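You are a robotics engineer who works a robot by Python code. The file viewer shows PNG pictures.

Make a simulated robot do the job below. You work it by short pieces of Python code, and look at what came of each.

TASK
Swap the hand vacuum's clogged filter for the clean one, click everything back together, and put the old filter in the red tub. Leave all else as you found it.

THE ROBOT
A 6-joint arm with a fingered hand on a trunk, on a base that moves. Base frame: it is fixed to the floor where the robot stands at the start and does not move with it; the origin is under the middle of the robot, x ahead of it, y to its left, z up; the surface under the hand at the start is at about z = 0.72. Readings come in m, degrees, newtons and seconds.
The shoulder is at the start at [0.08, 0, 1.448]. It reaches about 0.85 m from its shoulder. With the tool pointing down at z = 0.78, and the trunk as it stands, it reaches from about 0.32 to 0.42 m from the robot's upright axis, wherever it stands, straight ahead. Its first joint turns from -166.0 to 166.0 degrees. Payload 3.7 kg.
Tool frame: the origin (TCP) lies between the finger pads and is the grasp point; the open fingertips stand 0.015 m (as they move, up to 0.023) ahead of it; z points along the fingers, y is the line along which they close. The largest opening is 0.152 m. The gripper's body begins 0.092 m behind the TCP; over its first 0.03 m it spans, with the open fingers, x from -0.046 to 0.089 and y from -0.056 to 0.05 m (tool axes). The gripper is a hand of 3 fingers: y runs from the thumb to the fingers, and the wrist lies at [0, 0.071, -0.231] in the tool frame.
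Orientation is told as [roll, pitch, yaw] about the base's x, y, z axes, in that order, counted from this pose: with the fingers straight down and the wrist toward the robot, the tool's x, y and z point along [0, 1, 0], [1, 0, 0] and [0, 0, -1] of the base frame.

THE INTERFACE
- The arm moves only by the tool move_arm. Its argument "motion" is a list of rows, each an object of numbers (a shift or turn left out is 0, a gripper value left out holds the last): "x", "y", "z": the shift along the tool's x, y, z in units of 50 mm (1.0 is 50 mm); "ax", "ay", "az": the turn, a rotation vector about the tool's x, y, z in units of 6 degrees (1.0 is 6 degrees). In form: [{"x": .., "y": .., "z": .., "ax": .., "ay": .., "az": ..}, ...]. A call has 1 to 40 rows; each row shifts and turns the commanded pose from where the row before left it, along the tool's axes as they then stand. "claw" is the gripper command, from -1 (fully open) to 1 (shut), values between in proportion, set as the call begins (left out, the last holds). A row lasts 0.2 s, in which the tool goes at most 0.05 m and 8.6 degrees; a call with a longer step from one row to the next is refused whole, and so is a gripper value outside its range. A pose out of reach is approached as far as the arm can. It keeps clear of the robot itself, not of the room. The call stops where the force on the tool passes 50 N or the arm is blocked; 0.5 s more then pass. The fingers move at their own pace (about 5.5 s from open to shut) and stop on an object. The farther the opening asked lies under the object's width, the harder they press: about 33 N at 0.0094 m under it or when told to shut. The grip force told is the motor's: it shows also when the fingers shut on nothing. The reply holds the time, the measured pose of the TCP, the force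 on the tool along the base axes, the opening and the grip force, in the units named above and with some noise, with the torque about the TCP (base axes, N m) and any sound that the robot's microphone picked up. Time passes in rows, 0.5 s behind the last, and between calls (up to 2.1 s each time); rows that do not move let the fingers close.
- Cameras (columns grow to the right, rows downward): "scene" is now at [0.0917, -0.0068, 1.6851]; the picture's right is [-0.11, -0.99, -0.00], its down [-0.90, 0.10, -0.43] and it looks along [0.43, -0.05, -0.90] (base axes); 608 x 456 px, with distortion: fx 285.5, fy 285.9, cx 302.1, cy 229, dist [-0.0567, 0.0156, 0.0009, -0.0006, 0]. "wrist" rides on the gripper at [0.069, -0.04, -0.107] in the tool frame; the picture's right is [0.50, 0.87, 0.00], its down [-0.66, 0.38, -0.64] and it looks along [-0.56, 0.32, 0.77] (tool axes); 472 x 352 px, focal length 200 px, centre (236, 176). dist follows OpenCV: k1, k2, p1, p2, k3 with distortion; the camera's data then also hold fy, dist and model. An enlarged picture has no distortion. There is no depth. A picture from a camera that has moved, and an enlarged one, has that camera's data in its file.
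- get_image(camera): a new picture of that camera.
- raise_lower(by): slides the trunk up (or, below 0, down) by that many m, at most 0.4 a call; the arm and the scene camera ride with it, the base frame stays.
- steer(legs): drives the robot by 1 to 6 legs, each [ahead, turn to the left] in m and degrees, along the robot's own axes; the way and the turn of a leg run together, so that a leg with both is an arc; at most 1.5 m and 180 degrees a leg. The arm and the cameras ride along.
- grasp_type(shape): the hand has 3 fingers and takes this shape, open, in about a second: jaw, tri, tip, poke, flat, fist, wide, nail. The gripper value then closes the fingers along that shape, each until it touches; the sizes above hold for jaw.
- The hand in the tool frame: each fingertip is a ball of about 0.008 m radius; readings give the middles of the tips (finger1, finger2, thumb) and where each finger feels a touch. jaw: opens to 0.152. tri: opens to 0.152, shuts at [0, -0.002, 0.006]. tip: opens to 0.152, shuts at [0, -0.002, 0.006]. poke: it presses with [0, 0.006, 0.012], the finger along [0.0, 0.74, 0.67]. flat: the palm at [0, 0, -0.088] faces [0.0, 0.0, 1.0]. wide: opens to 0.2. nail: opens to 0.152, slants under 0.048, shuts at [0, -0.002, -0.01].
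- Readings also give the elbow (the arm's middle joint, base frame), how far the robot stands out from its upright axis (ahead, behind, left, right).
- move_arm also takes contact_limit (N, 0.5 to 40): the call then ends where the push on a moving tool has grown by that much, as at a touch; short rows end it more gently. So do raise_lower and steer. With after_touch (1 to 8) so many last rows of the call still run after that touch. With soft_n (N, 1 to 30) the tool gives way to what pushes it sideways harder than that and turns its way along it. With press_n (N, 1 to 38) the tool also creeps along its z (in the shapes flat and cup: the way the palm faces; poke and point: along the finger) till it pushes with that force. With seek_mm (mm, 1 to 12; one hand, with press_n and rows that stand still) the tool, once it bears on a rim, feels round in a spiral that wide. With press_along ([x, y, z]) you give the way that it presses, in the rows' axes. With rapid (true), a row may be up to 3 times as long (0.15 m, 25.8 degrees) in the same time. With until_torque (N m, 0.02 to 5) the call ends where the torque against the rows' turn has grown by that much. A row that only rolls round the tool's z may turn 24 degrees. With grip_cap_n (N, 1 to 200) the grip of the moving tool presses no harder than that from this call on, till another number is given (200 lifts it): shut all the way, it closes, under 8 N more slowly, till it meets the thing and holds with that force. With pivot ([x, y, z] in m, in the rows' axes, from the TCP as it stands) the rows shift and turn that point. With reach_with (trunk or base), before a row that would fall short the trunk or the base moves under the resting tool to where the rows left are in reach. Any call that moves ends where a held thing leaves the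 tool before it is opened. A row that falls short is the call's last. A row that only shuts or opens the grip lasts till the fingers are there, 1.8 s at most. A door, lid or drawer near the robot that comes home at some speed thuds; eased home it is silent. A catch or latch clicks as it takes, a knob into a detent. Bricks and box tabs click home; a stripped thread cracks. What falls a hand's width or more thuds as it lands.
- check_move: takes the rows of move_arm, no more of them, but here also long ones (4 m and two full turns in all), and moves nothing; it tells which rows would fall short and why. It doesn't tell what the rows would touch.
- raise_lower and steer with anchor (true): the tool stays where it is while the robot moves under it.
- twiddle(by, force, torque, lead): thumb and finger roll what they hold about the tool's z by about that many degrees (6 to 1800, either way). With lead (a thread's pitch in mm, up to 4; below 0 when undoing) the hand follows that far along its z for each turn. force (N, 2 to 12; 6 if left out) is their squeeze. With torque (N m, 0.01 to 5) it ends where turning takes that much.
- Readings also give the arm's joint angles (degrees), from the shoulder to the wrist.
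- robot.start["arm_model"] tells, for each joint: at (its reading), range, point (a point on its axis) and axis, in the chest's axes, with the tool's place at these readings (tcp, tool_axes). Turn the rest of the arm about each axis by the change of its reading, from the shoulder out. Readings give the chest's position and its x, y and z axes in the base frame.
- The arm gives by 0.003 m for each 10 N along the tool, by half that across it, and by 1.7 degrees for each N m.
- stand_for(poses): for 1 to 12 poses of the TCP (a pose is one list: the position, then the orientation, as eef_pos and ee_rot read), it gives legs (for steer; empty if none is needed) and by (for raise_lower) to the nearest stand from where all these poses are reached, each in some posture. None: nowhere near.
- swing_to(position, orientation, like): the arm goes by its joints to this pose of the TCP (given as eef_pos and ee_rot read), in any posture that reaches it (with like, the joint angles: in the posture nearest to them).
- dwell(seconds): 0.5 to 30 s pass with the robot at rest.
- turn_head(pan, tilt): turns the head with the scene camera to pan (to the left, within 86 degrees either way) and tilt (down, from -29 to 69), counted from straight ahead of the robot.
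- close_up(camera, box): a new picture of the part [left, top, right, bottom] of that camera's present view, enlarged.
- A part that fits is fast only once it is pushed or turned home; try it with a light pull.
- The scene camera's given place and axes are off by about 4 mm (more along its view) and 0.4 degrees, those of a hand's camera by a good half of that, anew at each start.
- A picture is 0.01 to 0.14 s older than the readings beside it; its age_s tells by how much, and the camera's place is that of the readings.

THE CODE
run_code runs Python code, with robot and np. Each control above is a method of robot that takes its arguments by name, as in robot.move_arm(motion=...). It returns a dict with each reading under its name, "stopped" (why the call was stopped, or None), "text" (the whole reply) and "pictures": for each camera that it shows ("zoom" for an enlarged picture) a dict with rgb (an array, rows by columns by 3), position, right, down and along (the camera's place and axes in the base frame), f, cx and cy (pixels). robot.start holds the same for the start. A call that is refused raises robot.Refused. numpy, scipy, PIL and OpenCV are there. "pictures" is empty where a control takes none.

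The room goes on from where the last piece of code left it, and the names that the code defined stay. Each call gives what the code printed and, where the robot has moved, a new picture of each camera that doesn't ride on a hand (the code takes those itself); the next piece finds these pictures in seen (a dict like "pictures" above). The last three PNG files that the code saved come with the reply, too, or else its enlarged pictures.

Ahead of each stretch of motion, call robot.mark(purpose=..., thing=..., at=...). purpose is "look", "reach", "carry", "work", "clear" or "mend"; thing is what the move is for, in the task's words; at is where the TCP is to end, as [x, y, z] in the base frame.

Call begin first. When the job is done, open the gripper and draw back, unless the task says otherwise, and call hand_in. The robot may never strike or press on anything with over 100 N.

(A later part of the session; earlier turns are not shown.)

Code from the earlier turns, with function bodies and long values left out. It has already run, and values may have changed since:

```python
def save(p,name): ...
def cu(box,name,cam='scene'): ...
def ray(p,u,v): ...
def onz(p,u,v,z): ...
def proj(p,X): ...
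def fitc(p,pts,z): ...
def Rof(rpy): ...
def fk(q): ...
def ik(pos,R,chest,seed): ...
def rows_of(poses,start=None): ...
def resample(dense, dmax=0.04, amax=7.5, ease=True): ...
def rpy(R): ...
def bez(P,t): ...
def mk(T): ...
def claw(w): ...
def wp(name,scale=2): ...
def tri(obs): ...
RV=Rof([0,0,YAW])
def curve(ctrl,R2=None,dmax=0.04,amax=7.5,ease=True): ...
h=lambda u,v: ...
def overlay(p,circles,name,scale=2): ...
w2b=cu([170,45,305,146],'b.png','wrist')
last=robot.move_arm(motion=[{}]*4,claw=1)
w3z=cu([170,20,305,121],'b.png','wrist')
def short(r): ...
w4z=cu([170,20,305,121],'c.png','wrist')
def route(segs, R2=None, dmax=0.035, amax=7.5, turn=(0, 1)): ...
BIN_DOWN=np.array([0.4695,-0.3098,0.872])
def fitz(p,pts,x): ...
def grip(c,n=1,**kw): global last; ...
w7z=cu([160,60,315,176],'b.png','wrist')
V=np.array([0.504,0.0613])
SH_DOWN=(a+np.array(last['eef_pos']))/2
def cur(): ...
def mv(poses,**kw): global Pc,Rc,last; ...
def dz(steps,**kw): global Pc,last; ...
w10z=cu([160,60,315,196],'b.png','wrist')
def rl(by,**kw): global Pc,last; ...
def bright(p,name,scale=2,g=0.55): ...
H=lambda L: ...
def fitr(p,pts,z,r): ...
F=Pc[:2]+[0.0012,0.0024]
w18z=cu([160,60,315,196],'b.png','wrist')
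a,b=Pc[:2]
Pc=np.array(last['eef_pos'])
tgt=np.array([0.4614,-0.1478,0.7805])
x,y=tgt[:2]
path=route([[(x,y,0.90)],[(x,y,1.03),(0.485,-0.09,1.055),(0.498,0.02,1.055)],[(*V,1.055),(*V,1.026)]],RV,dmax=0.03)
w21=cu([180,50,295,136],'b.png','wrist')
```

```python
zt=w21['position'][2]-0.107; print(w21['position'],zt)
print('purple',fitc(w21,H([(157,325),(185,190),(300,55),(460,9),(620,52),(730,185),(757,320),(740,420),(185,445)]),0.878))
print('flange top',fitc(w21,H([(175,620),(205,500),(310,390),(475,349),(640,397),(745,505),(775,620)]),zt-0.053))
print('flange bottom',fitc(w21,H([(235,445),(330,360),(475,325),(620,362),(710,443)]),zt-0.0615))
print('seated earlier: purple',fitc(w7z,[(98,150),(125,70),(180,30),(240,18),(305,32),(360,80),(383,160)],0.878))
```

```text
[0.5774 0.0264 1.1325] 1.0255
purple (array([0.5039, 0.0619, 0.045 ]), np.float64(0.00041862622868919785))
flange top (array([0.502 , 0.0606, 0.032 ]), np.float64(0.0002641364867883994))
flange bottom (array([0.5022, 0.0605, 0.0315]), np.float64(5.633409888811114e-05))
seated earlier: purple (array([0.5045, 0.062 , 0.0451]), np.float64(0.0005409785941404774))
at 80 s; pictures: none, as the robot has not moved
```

```python
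F=Pc[:2]+[0.0006,0.0015]
robot.mark(purpose='work',thing='filter shroud',at=[*F,0.954])
mv([(np.array([*F,z]),RV) for z in (1.02,1.01,1.0,0.99,0.98,0.97,0.965,0.961,0.958,0.955,0.953,0.951,0.949,0.947)],contact_limit=5)
W22=wp('a.png'); w22=cu([160,60,315,176],'b.png','wrist'); bright(w22,'b.png'); bright(w7z,'c.png')
```

```text
t: 84.8
eef_pos: [0.5037, 0.0601, 0.9548]
ee_rot: [-0.2, 0.2, -144.8]
ft_force: [-0.3, 0.6, 1.5]
moment: [0.02, 0.0, -0.01]
gripper_width: 0.0493
grasp_force: 19.6
fingertips: [[0.0266, 0.0147, 0.0055], [-0.0261, 0.016, 0.0054], [-0.0002, -0.032, 0.0047]]
touch: [[0.0219, 0.0133, 0.0061], [-0.0226, 0.0118, 0.0056], [-0.0005, -0.0274, 0.0063]]
joint angles: [-3.0, 12.9, 0.0, 98.5, 20.9, -76.9, 149.5]
trunk travel left (down, up): [-0.808, 0.032]
chest position: [-0.0002, -0.0002, 1.4466]
stopped in row 14: the force on the tool changed by as much as was asked; the commanded pose now lies on the row's line, as far along as the tool got
at 85 s; pictures: scene, a.png, b.png, c.png
```

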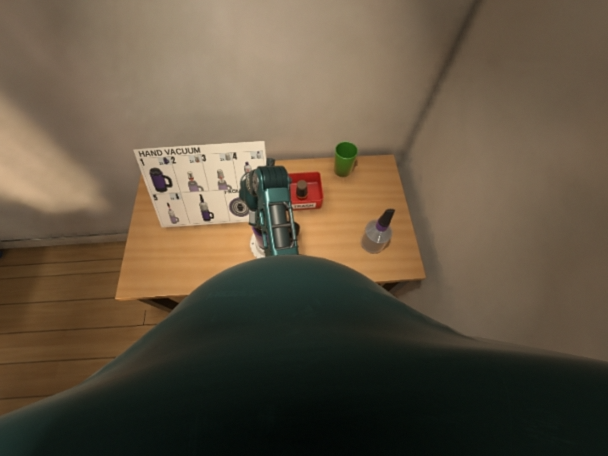

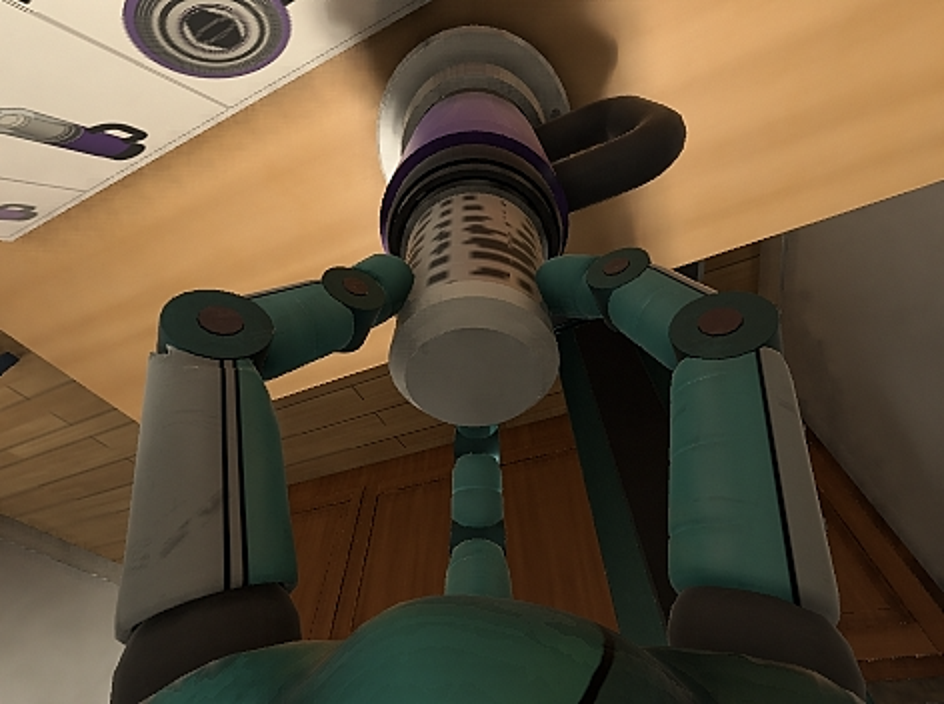

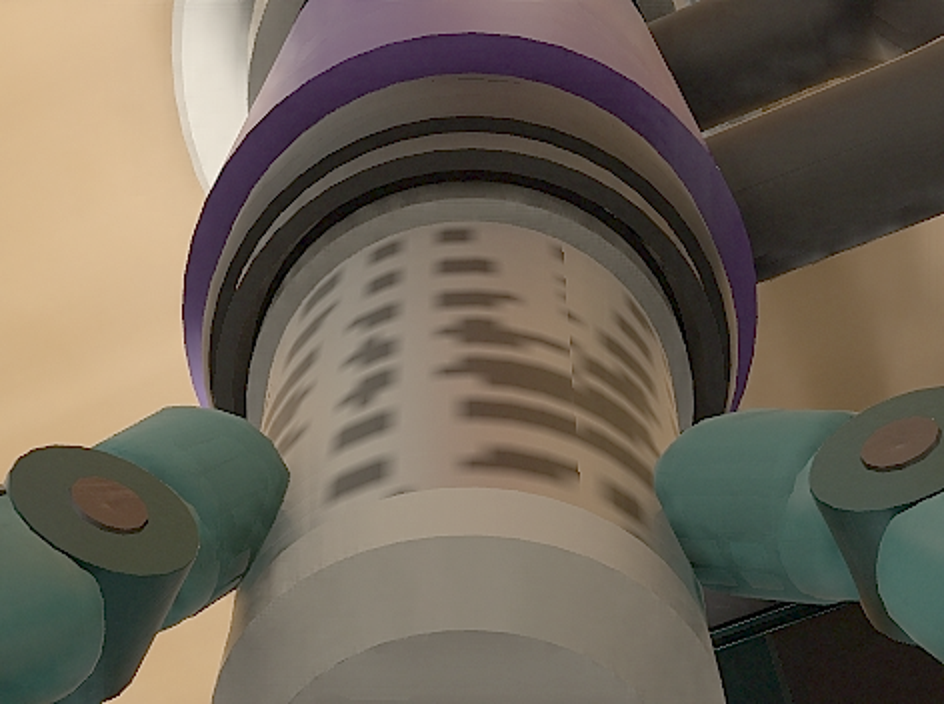

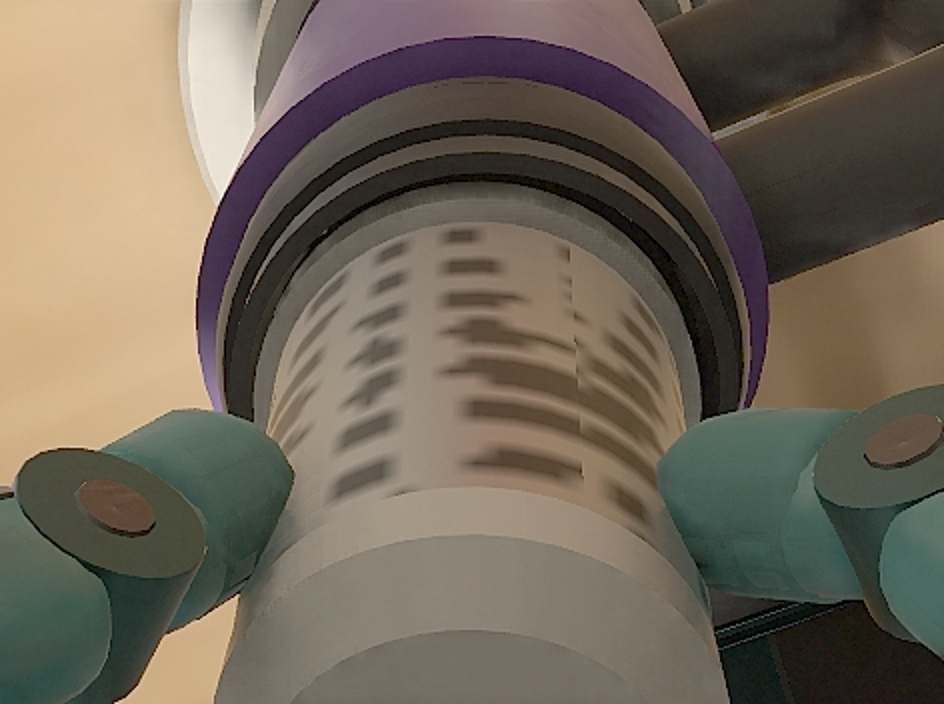

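```python
Rc=RV.copy()
dz([0]*4,press_n=12)
```

```text
t: 86.1
eef_pos: [0.5038, 0.061, 0.9536]
ee_rot: [-0.1, 0.5, -145.0]
ft_force: [-1.0, -0.7, 11.1]
mean force: [-0.53, -0.6, 9.43]
moment: [0.05, 0.03, 0.01]
gripper_width: 0.0498
grasp_force: 19.8
fingertips: [[0.0266, 0.0147, 0.0055], [-0.0265, 0.0149, 0.0049], [-0.0002, -0.032, 0.0047]]
touch: [[0.023, 0.0133, 0.0071], [-0.0229, 0.0117, 0.0063], [0.0003, -0.0271, 0.0052]]
joint angles: [-3.0, 12.9, 0.0, 98.1, 21.0, -76.2, 149.3]
trunk travel left (down, up): [-0.808, 0.032]
chest position: [-0.0021, -0.0005, 1.4475]
at 86 s; pictures: scene
```

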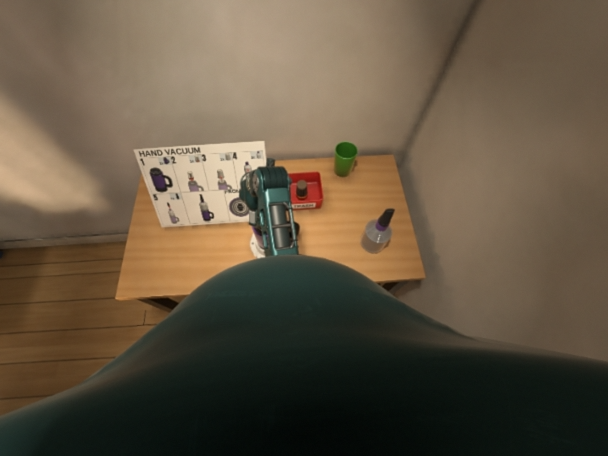

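```python
robot.mark(purpose='clear',thing='filter shroud',at=[*V,0.953])
grip(claw(0.07)); Pc=np.array(last['eef_pos'])
robot.mark(purpose='reach',thing='dust bin of the hand vacuum',at=[*BIN_DOWN])
x,y=BIN_DOWN[:2]; a,b=Pc[:2]
path=route([[(a,b,0.995)],[(a,b,1.035),(0.497,0.0,1.03),(0.487,-0.12,1.025)],[(0.48,-0.22,1.02),(x,y,1.025),(x,y,0.965)],[(x,y,0.925)]],RV,dmax=0.035)
mv(path)
W23=wp('a.png'); w23=cu([170,45,305,146],'b.png','wrist'); bright(w23,'b.png'); print(w23['position'],w2b['position'])
```

```text
t: 88.3
eef_pos: [0.5025, 0.0605, 0.9533]
ee_rot: [-0.1, 0.5, -145.0]
ft_force: [0.2, 0.2, -0.9]
mean force: [-0.29, -0.13, 0.77]
moment: [-0.01, -0.02, -0.02]
gripper_width: 0.0701
grasp_force: 0.0
fingertips: [[0.0371, 0.0206, 0.0059], [-0.0368, 0.0216, 0.0065], [0.0007, -0.0434, 0.0063]]
joint angles: [-2.9, 12.7, 0.0, 98.5, 21.0, -76.5, 149.3]
trunk travel left (down, up): [-0.807, 0.033]
chest position: [-0.0008, -0.0003, 1.447]
t: 91.9
eef_pos: [0.469, -0.3091, 0.9166]
ee_rot: [-0.5, 0.1, -144.7]
ft_force: [0.0, 0.1, 0.0]
moment: [0.02, -0.02, 0.01]
gripper_width: 0.0701
grasp_force: 0.1
fingertips: [[0.0371, 0.0206, 0.0059], [-0.0368, 0.0216, 0.0065], [0.0007, -0.0434, 0.0063]]
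joint angles: [46.5, 34.5, 0.0, 54.9, 39.9, -84.7, 96.4]
trunk travel left (down, up): [-0.807, 0.033]
chest position: [-0.0007, -0.0005, 1.447]
[ 0.5442 -0.3419  1.0231] [0.5762 0.0281 1.1918]
at 92 s; pictures: scene, a.png, b.png
```

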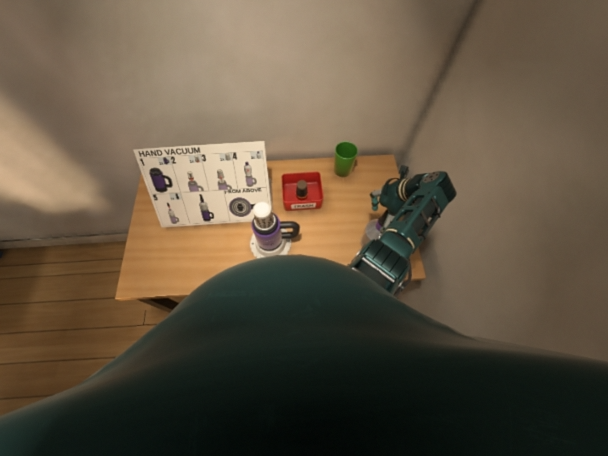

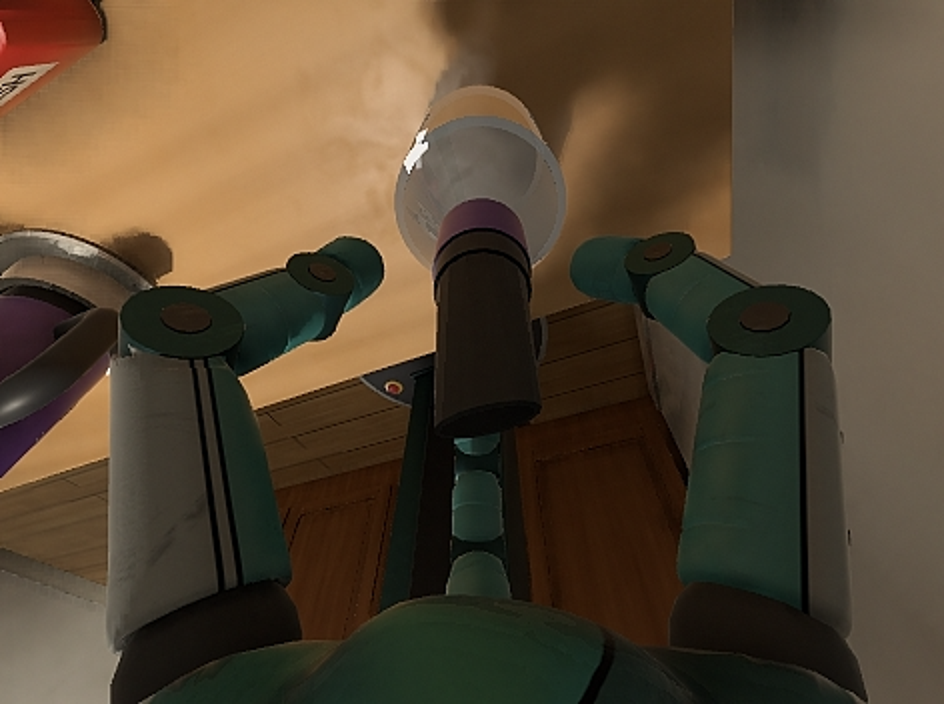

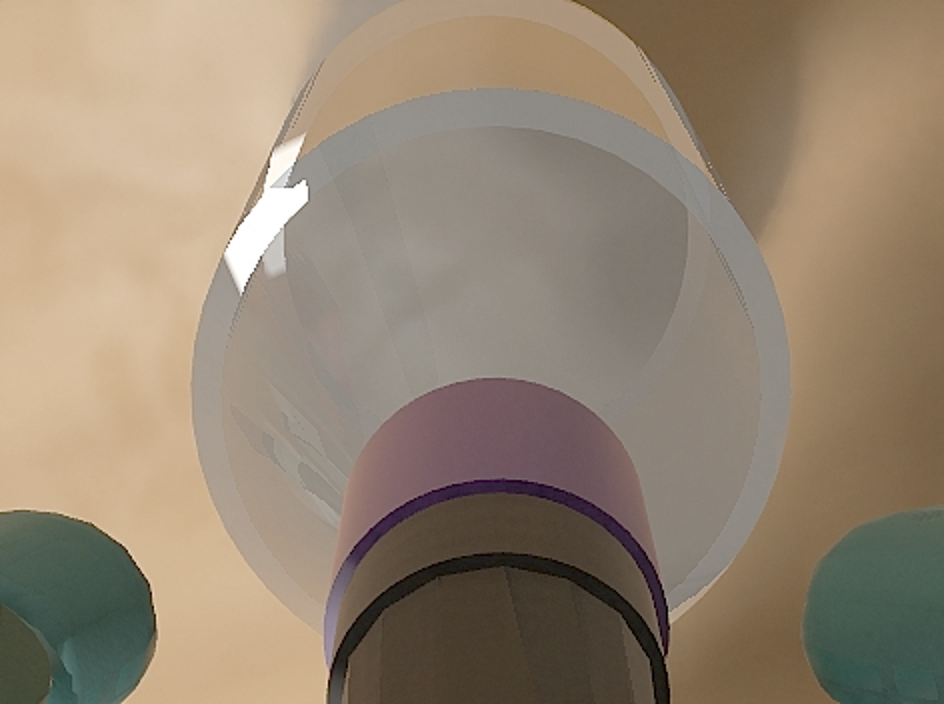

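```python
print('shoulder',fitc(w23,H([(191,385),(225,250),(340,128),(490,88),(640,127),(758,250),(791,385),(760,520),(700,598),(230,535),(300,615)]),0.818))
print('neck bottom',fitc(w23,H([(352,475),(400,410),(495,377),(590,408),(640,475)]),0.852))
print('neck top',fitc(w23,H([(326,620),(350,555),(420,497),(497,479),(580,498),(645,555),(669,620)]),0.882))
print('first time: shoulder',fitc(w2b,H([(180,370),(220,225),(330,112),(470,76),(610,112),(720,222),(758,365),(720,515),(225,520)]),0.976))
print(np.mean([robot.get_image(camera='wrist')['pictures']['wrist']['position'] for i in range(3)],0)-Rof(last['ee_rot'])@[0.069,-0.04,-0.107])
s8=cu([243,197,288,240],'a.png')
```

```text
shoulder (array([ 0.4704, -0.311 ,  0.0443]), np.float64(0.00036085238772638056))
neck bottom (array([ 0.4699, -0.3111,  0.0198]), np.float64(5.243138175107381e-05))
neck top (array([ 0.4701, -0.311 ,  0.0196]), np.float64(0.00010239674575287377))
first time: shoulder (array([0.5039, 0.0607, 0.0444]), np.float64(0.0002077712465102105))
[ 0.4713 -0.3078  0.9166]
at 92 s; pictures: a.png
```

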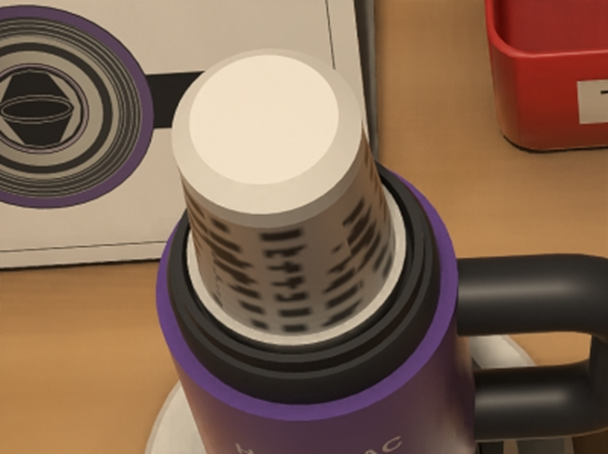

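```python
Pc=np.array([0.4710,-0.308,0.9166]); Rc=Rof([-0.5,0.1,-144.7])
tgt=np.array([0.4698,-0.3103,0.873])
mv(curve([(*tgt[:2],0.9),tgt],RV,dmax=0.02),claw=claw(0.052))
grip(1,3,grip_cap_n=200)
w24=cu([170,20,305,121],'c.png','wrist')
x,y=tgt[:2]
path=route([[(x,y,0.98),(0.48,-0.25,1.04),(0.50,-0.13,1.105)],[(0.51,-0.06,1.145),(0.51,-0.04,1.153),(V[0],V[1]-0.025,1.153)],[(*V,1.153),(*V,1.138)]],RV,dmax=0.03)
c=robot.check_move(motion=rows_of(path)); print(c['text'])
if 'every row' in c['text'] and last['grasp_force']>25 and 0.03<last['gripper_width']<0.04:
    robot.mark(purpose='carry',thing='dust bin of the hand vacuum',at=[*V,1.031])
    mv(path)
W25=wp('a.png'); w25=cu([180,15,295,101],'b.png','wrist'); bright(w25,'b.png')
```

```text
t: 93.4
eef_pos: [0.4693, -0.311, 0.8736]
ee_rot: [0.1, 0.0, -145.4]
ft_force: [-0.3, 1.1, 0.6]
moment: [0.0, 0.01, 0.02]
gripper_width: 0.0531
grasp_force: 0.1
fingertips: [[0.0286, 0.017, 0.0057], [-0.029, 0.0169, 0.0059], [0.0001, -0.0341, 0.0059]]
joint angles: [46.8, 37.3, 0.0, 39.8, 41.3, -74.6, 88.0]
trunk travel left (down, up): [-0.807, 0.033]
chest position: [-0.0008, -0.0004, 1.447]
t: 95.1
eef_pos: [0.4691, -0.3109, 0.8731]
ee_rot: [0.1, 0.0, -145.4]
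ft_force: [-0.1, 0.3, 0.4]
mean force: [-0.16, 0.28, -0.08]
moment: [0.02, 0.01, 0.0]
gripper_width: 0.0371
grasp_force: 23.3
fingertips: [[0.0219, 0.0114, 0.0048], [-0.021, 0.0123, 0.0049], [0.0005, -0.0249, 0.0056]]
touch: [[0.0171, 0.0098, 0.005], [-0.0167, 0.0089, 0.0053], [0.0001, -0.0207, 0.0053]]
joint angles: [46.8, 37.3, 0.0, 39.8, 41.4, -74.5, 88.0]
trunk travel left (down, up): [-0.807, 0.033]
chest position: [-0.0007, -0.0005, 1.447]
every row is in reach
fingertips at the last pose, as now bent (base frame): [[0.507, 0.037, 1.134], [0.483, 0.071, 1.134], [0.525, 0.075, 1.133]]
at 95 s; pictures: scene, c.png, a.png, b.png
```

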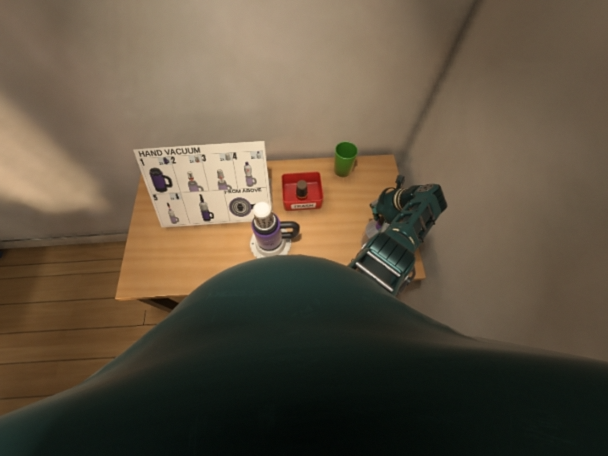

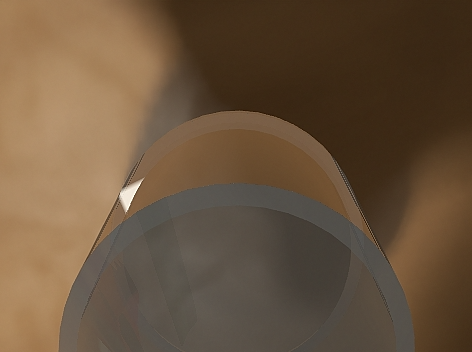

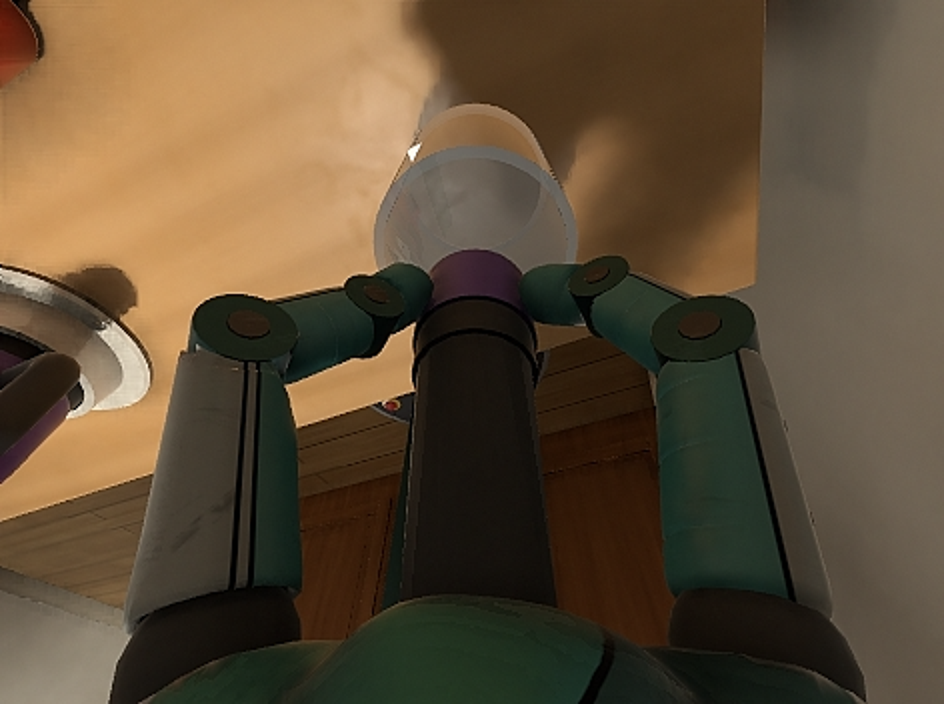

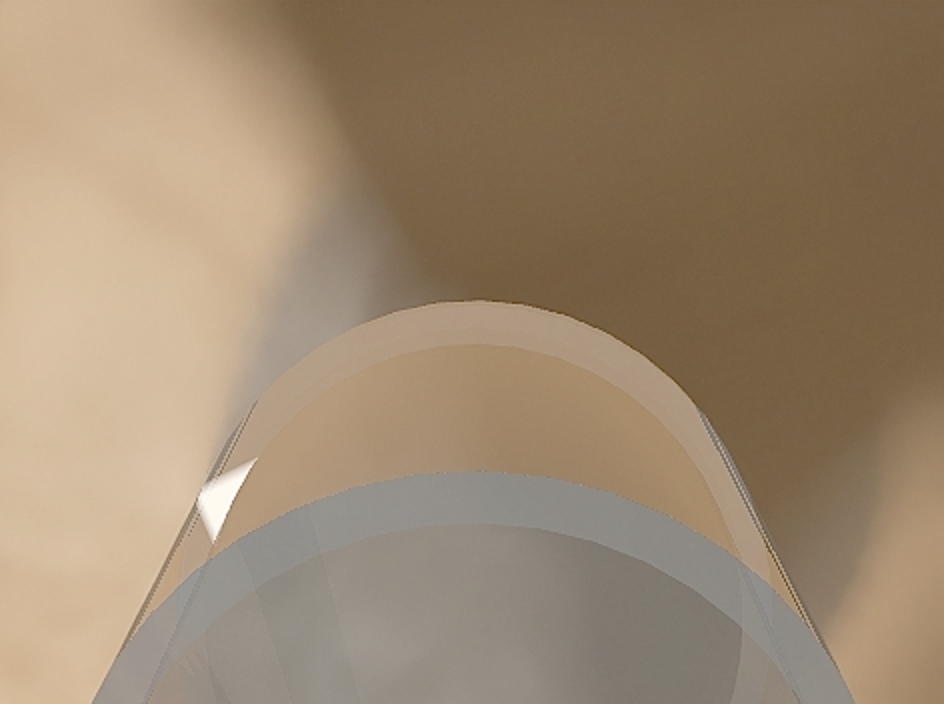

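```python
robot.mark(purpose='carry',thing='dust bin of the hand vacuum',at=[*V,1.031])
mv(path)
W25=wp('a.png'); w25=cu([180,15,295,101],'b.png','wrist'); bright(w25,'b.png')
```

```text
t: 99.4
eef_pos: [0.5041, 0.0601, 1.14]
ee_rot: [0.1, -0.1, -145.4]
ft_force: [0.6, 0.2, -1.9]
moment: [0.0, 0.0, 0.03]
gripper_width: 0.0373
grasp_force: 33.3
fingertips: [[0.0219, 0.0114, 0.0048], [-0.021, 0.0123, 0.0049], [0.0007, -0.0246, 0.0051]]
touch: [[0.0166, 0.0095, 0.0055], [-0.0187, 0.0088, 0.0045], [0.0001, -0.0201, 0.0042]]
joint angles: [-3.2, 29.3, 0.0, 118.7, 20.9, -111.0, 162.7]
trunk travel left (down, up): [-0.807, 0.033]
chest position: [-0.0007, -0.0006, 1.447]
at 99 s; pictures: scene, a.png, b.png
```

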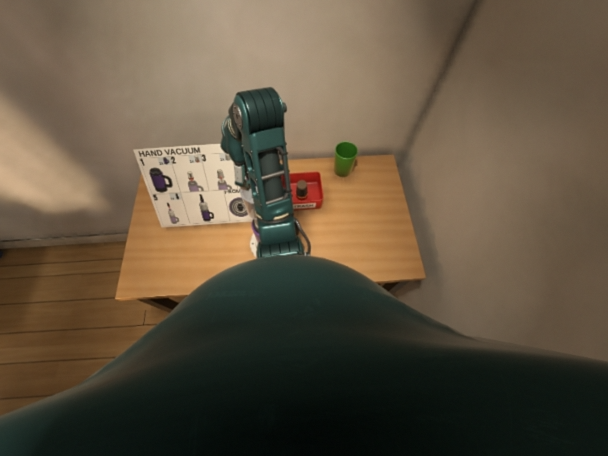

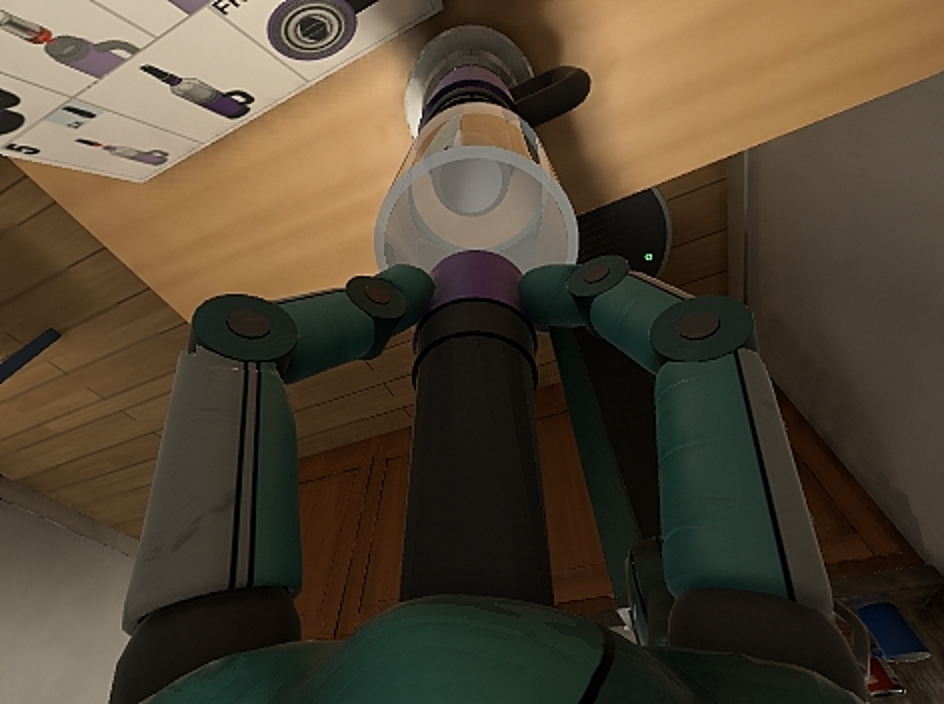

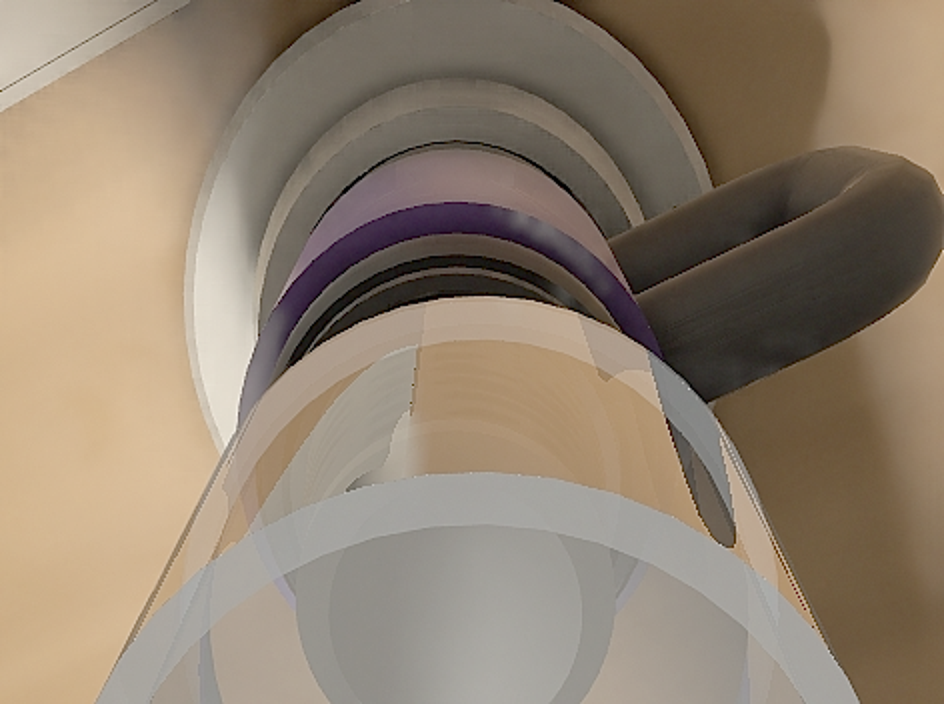

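```python
zt=w25['position'][2]-0.107; print(w25['position'],zt)
pp=H([(238,410),(262,330),(340,240),(455,202),(570,233),(645,320)])
bp=H([(262,398),(350,325),(480,296),(600,322),(705,400)])
print('purple',fitc(w25,pp,0.878),fitr(w25,pp,0.878,0.045))
print('bin rim',fitc(w25,bp,zt-0.153),fitr(w25,bp,zt-0.153,0.0445))
print('shoulder',fitr(w25,H([(110,680),(240,542),(480,472),(720,543),(850,685)]),zt-0.055,0.0444))
# same fit on the picture taken just after it came off
z4=w4z['position'][2]-0.107
print('after pop: purple',fitr(w4z,H([(258,325),(330,235),(465,190),(590,228),(648,272)]),0.878,0.045),'rim',fitr(w4z,H([(265,322),(350,240),(470,211),(590,242),(680,322)]),z4-0.153,0.0445))
```

```text
[0.5777 0.0259 1.2464] 1.1394
purple (array([0.5048, 0.0607, 0.0451]), np.float64(0.00039872970207258107)) (array([0.505 , 0.0607]), np.float64(0.0004))
bin rim (array([0.503 , 0.0577, 0.0454]), np.float64(0.00027221383542555544)) (array([0.5039, 0.0572]), np.float64(0.0002))
shoulder (array([0.5043, 0.0585]), np.float64(0.0001))
after pop: purple (array([0.5036, 0.0616]), np.float64(0.0006)) rim (array([0.5041, 0.0607]), np.float64(0.0004))
at 99 s; pictures: none, as the robot has not moved
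```

```python
F=Pc[:2]+[0.0006,0.0028]; Pc=np.array([*Pc[:2],1.1395])
mv(curve([(*F,1.11),(*F,1.056)],RV,dmax=0.018))
w26=cu([170,20,305,121],'b.png','wrist'); bright(w26,'b.png'); bright(w4z,'c.png'); print(w26['position'],w4z['position'])
```

```text
t: 101.1
eef_pos: [0.5075, 0.0634, 1.0544]
ee_rot: [0.1, 0.0, -145.4]
ft_force: [0.0, -0.2, -1.2]
moment: [-0.03, -0.01, 0.01]
gripper_width: 0.0377
grasp_force: 32.7
fingertips: [[0.0219, 0.0114, 0.0048], [-0.021, 0.0123, 0.0049], [0.0007, -0.0246, 0.0051]]
touch: [[0.0165, 0.0097, 0.0053], [-0.0182, 0.0095, 0.005], [0.0002, -0.02, 0.0058]]
joint angles: [-3.7, 20.0, 0.0, 111.3, 19.3, -95.2, 157.1]
trunk travel left (down, up): [-0.807, 0.033]
chest position: [-0.0006, -0.0002, 1.447]
[0.5799 0.031  1.1617] [0.5779 0.0277 1.1623]
at 101 s; pictures: scene, b.png, c.png
```

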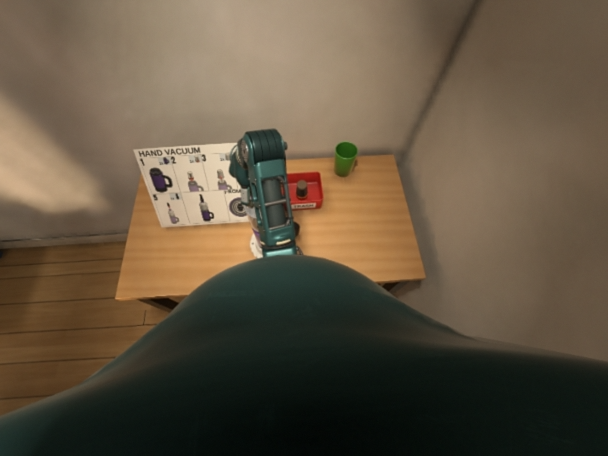

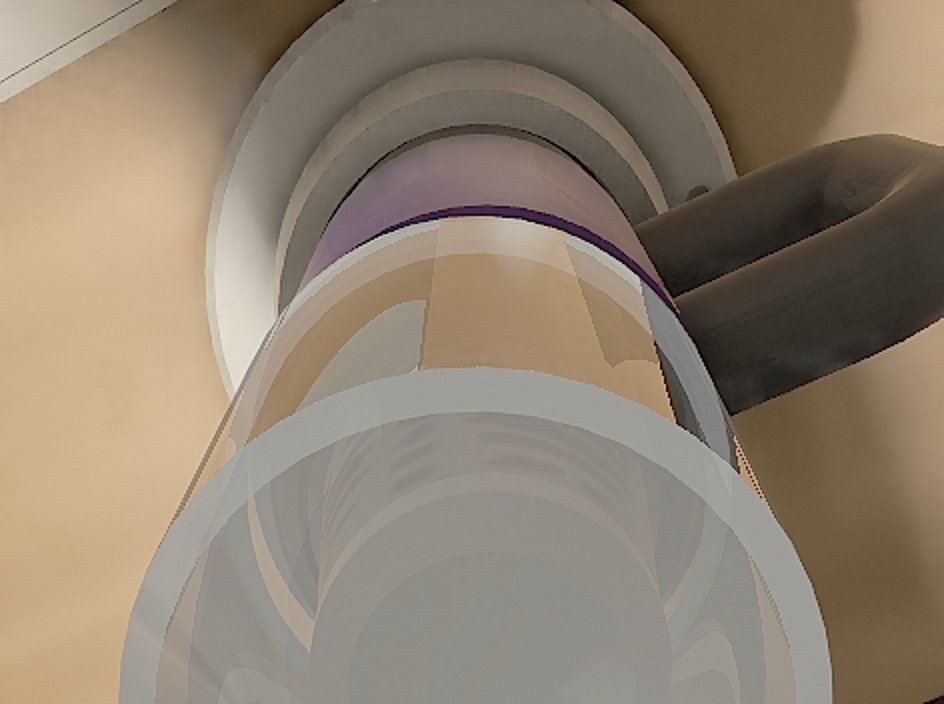

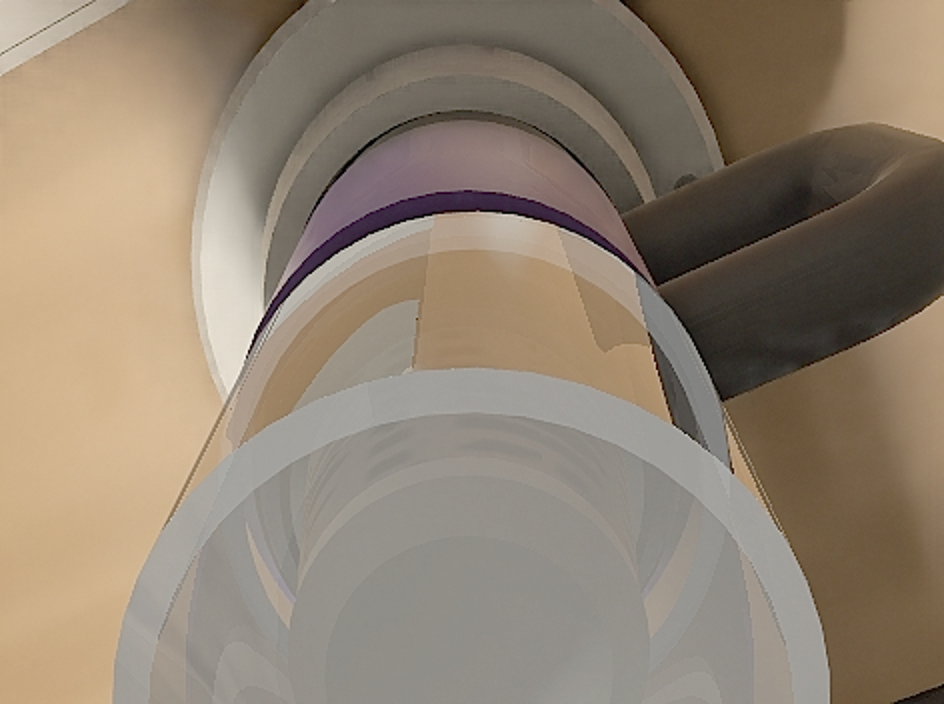

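```python
zt=w26['position'][2]-0.107
a=fitr(w26,H([(305,285),(380,230),(480,205),(590,232),(670,300)]),0.878,0.045)
b=fitr(w26,H([(280,318),(360,245),(478,215),(590,243),(680,318)]),zt-0.153,0.0445)
print(a,b); d=a[0]-b[0]+[0.0004,-0.0004]; print(d)
assert np.linalg.norm(d)<0.005
Pc=np.array([*Pc[:2],zt]); F=Pc[:2]+d
robot.mark(purpose='work',thing='dust bin of the hand vacuum',at=[*V,1.031])
mv([(np.array([*F,z]),RV) for z in (1.053,1.050,1.047,1.044,1.041,1.038,1.035,1.033,1.031,1.029,1.027)],contact_limit=6)
w27=cu([170,20,305,121],'b.png','wrist'); bright(w27,'b.png'); bright(w3z,'c.png')
```

```text
(array([0.5039, 0.0631]), np.float64(0.0005)) (array([0.5062, 0.0629]), np.float64(0.0002))
[-0.0019 -0.0002]
t: 104.0
eef_pos: [0.5051, 0.062, 1.0302]
ee_rot: [0.1, 0.1, -145.4]
ft_force: [0.8, -0.6, 0.2]
moment: [0.01, -0.02, -0.03]
gripper_width: 0.0375
grasp_force: 32.8
fingertips: [[0.0219, 0.0114, 0.0048], [-0.021, 0.0123, 0.0049], [0.0007, -0.0246, 0.0051]]
touch: [[0.017, 0.0105, 0.0046], [-0.0182, 0.0092, 0.005], [-0.001, -0.0199, 0.0051]]
joint angles: [-3.5, 17.4, 0.0, 109.5, 19.3, -91.0, 155.5]
trunk travel left (down, up): [-0.808, 0.032]
chest position: [-0.0007, -0.0007, 1.4469]
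heard: snap
stopped in row 11: the force on the tool changed by as much as was asked; the commanded pose now lies on the row's line, as far along as the tool got
at 104 s; pictures: scene, b.png, c.png
```

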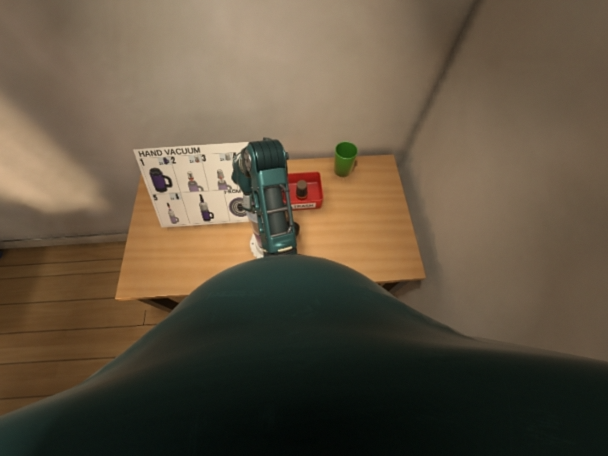

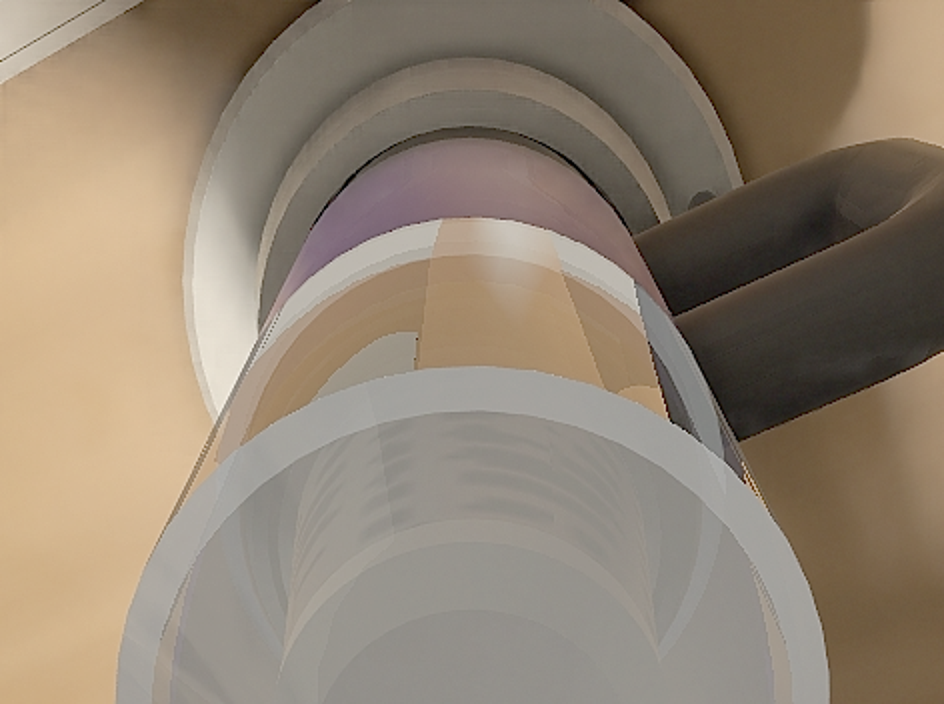

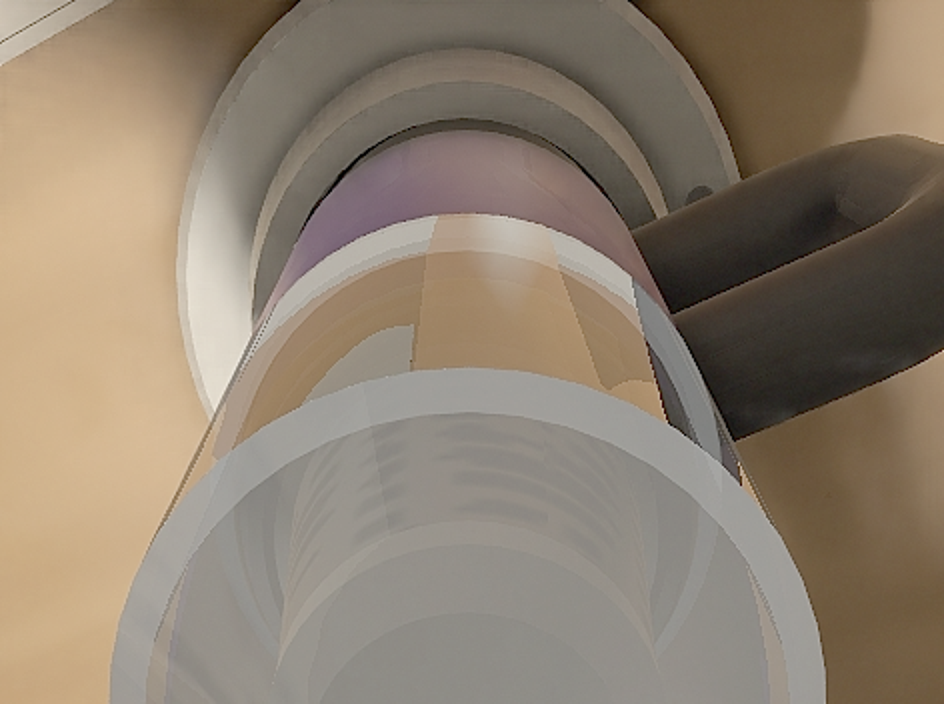

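```python
robot.mark(purpose='work',thing='dust bin of the hand vacuum',at=[0.505,0.062,1.032])
dz([0.001,0.001,0,0,0,0])
```

```text
t: 105.7
eef_pos: [0.5054, 0.0627, 1.0311]
ee_rot: [0.1, 0.0, -145.4]
ft_force: [0.4, -1.7, -3.9]
mean force: [0.2, -1.4, -4.57]
moment: [0.01, -0.02, -0.02]
gripper_width: 0.0375
grasp_force: 33.0
fingertips: [[0.0219, 0.0114, 0.0048], [-0.021, 0.0123, 0.0049], [0.0007, -0.0246, 0.0051]]
touch: [[0.0165, 0.0107, 0.0048], [-0.0184, 0.0088, 0.005], [-0.0008, -0.0195, 0.0044]]
joint angles: [-3.6, 17.5, 0.0, 109.6, 19.3, -91.2, 155.7]
trunk travel left (down, up): [-0.808, 0.032]
chest position: [0.0003, -0.0007, 1.4475]
at 106 s; pictures: scene
```

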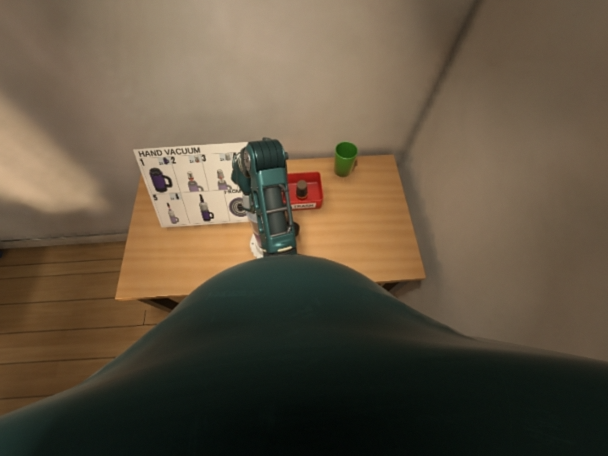

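```python
E=[0.50,-0.22,1.12]
robot.mark(purpose='clear',thing='hand vacuum',at=E)
grip(claw(0.06)); Pc=np.array(last['eef_pos']); Rc=RV.copy(); a,b=Pc[:2]
path=route([[(a,b,1.11)],[(a,b,1.145),(a,0.03,1.142),(0.508,-0.03,1.14)],[(0.51,-0.1,1.137),E]],RV,dmax=0.025)
c=robot.check_move(motion=rows_of(path)); print(c['text'])
if 'every row' in c['text']: mv(path,claw=-1)
cu([220,165,340,265],'a.png'); cu([235,170,295,220],'b.png'); cu([240,210,305,265],'c.png');
```

```text
t: 107.2
eef_pos: [0.5036, 0.0622, 1.0324]
ee_rot: [0.1, 0.0, -145.4]
ft_force: [-0.5, 0.2, 0.0]
mean force: [0.18, -0.74, -1.53]
moment: [-0.02, 0.0, -0.05]
gripper_width: 0.0614
grasp_force: 0.0
fingertips: [[0.0322, 0.0186, 0.006], [-0.0332, 0.0193, 0.0061], [-0.0004, -0.0379, 0.0053]]
joint angles: [-3.6, 17.6, 0.0, 109.7, 19.3, -91.3, 155.7]
trunk travel left (down, up): [-0.808, 0.032]
chest position: [0.001, -0.0001, 1.4469]
every row is in reach
fingertips at the last pose, as now bent (base frame): [[0.502, -0.257, 1.115], [0.465, -0.202, 1.115], [0.53, -0.197, 1.115]]
t: 111.0
eef_pos: [0.4982, -0.2186, 1.1219]
ee_rot: [0.1, 0.0, -145.4]
ft_force: [-0.3, -0.4, 0.2]
moment: [0.01, -0.02, -0.03]
gripper_width: 0.152
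grasp_force: 0.0
fingertips: [[0.0728, 0.0419, 0.0062], [-0.0727, 0.0417, 0.0067], [0.0005, -0.0834, 0.0065]]
joint angles: [35.7, 36.6, 0.0, 97.6, 40.9, -112.1, 133.1]
trunk travel left (down, up): [-0.808, 0.032]
chest position: [0.001, 0.0001, 1.4469]
at 111 s; pictures: scene, a.png, b.png, c.png
```

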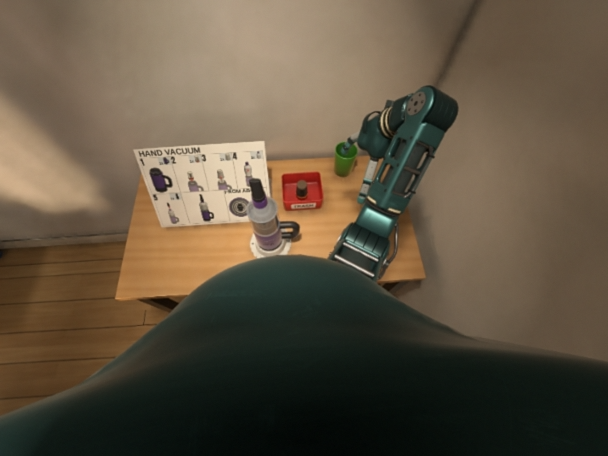

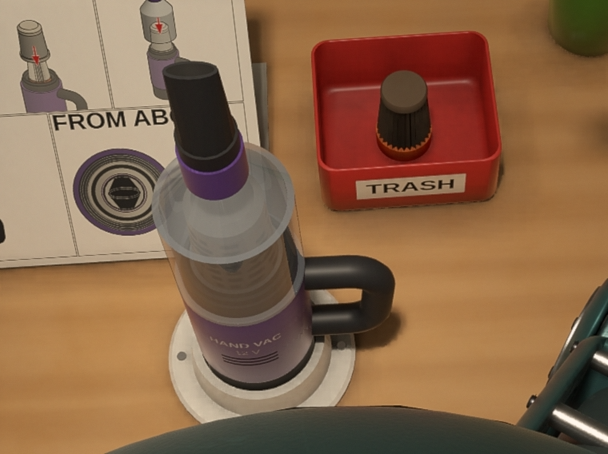

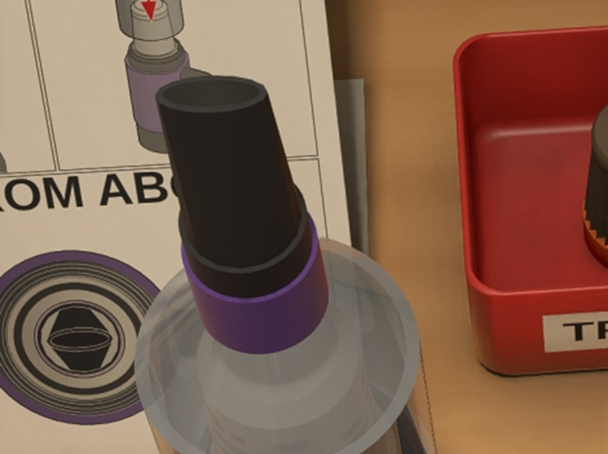

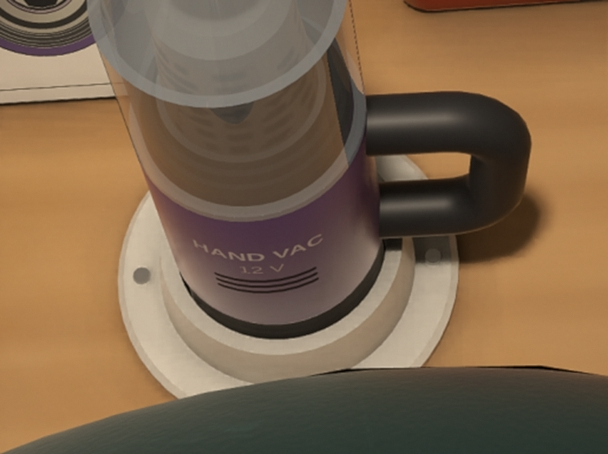

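Request:
hand_in()

```text
Handed in.
```

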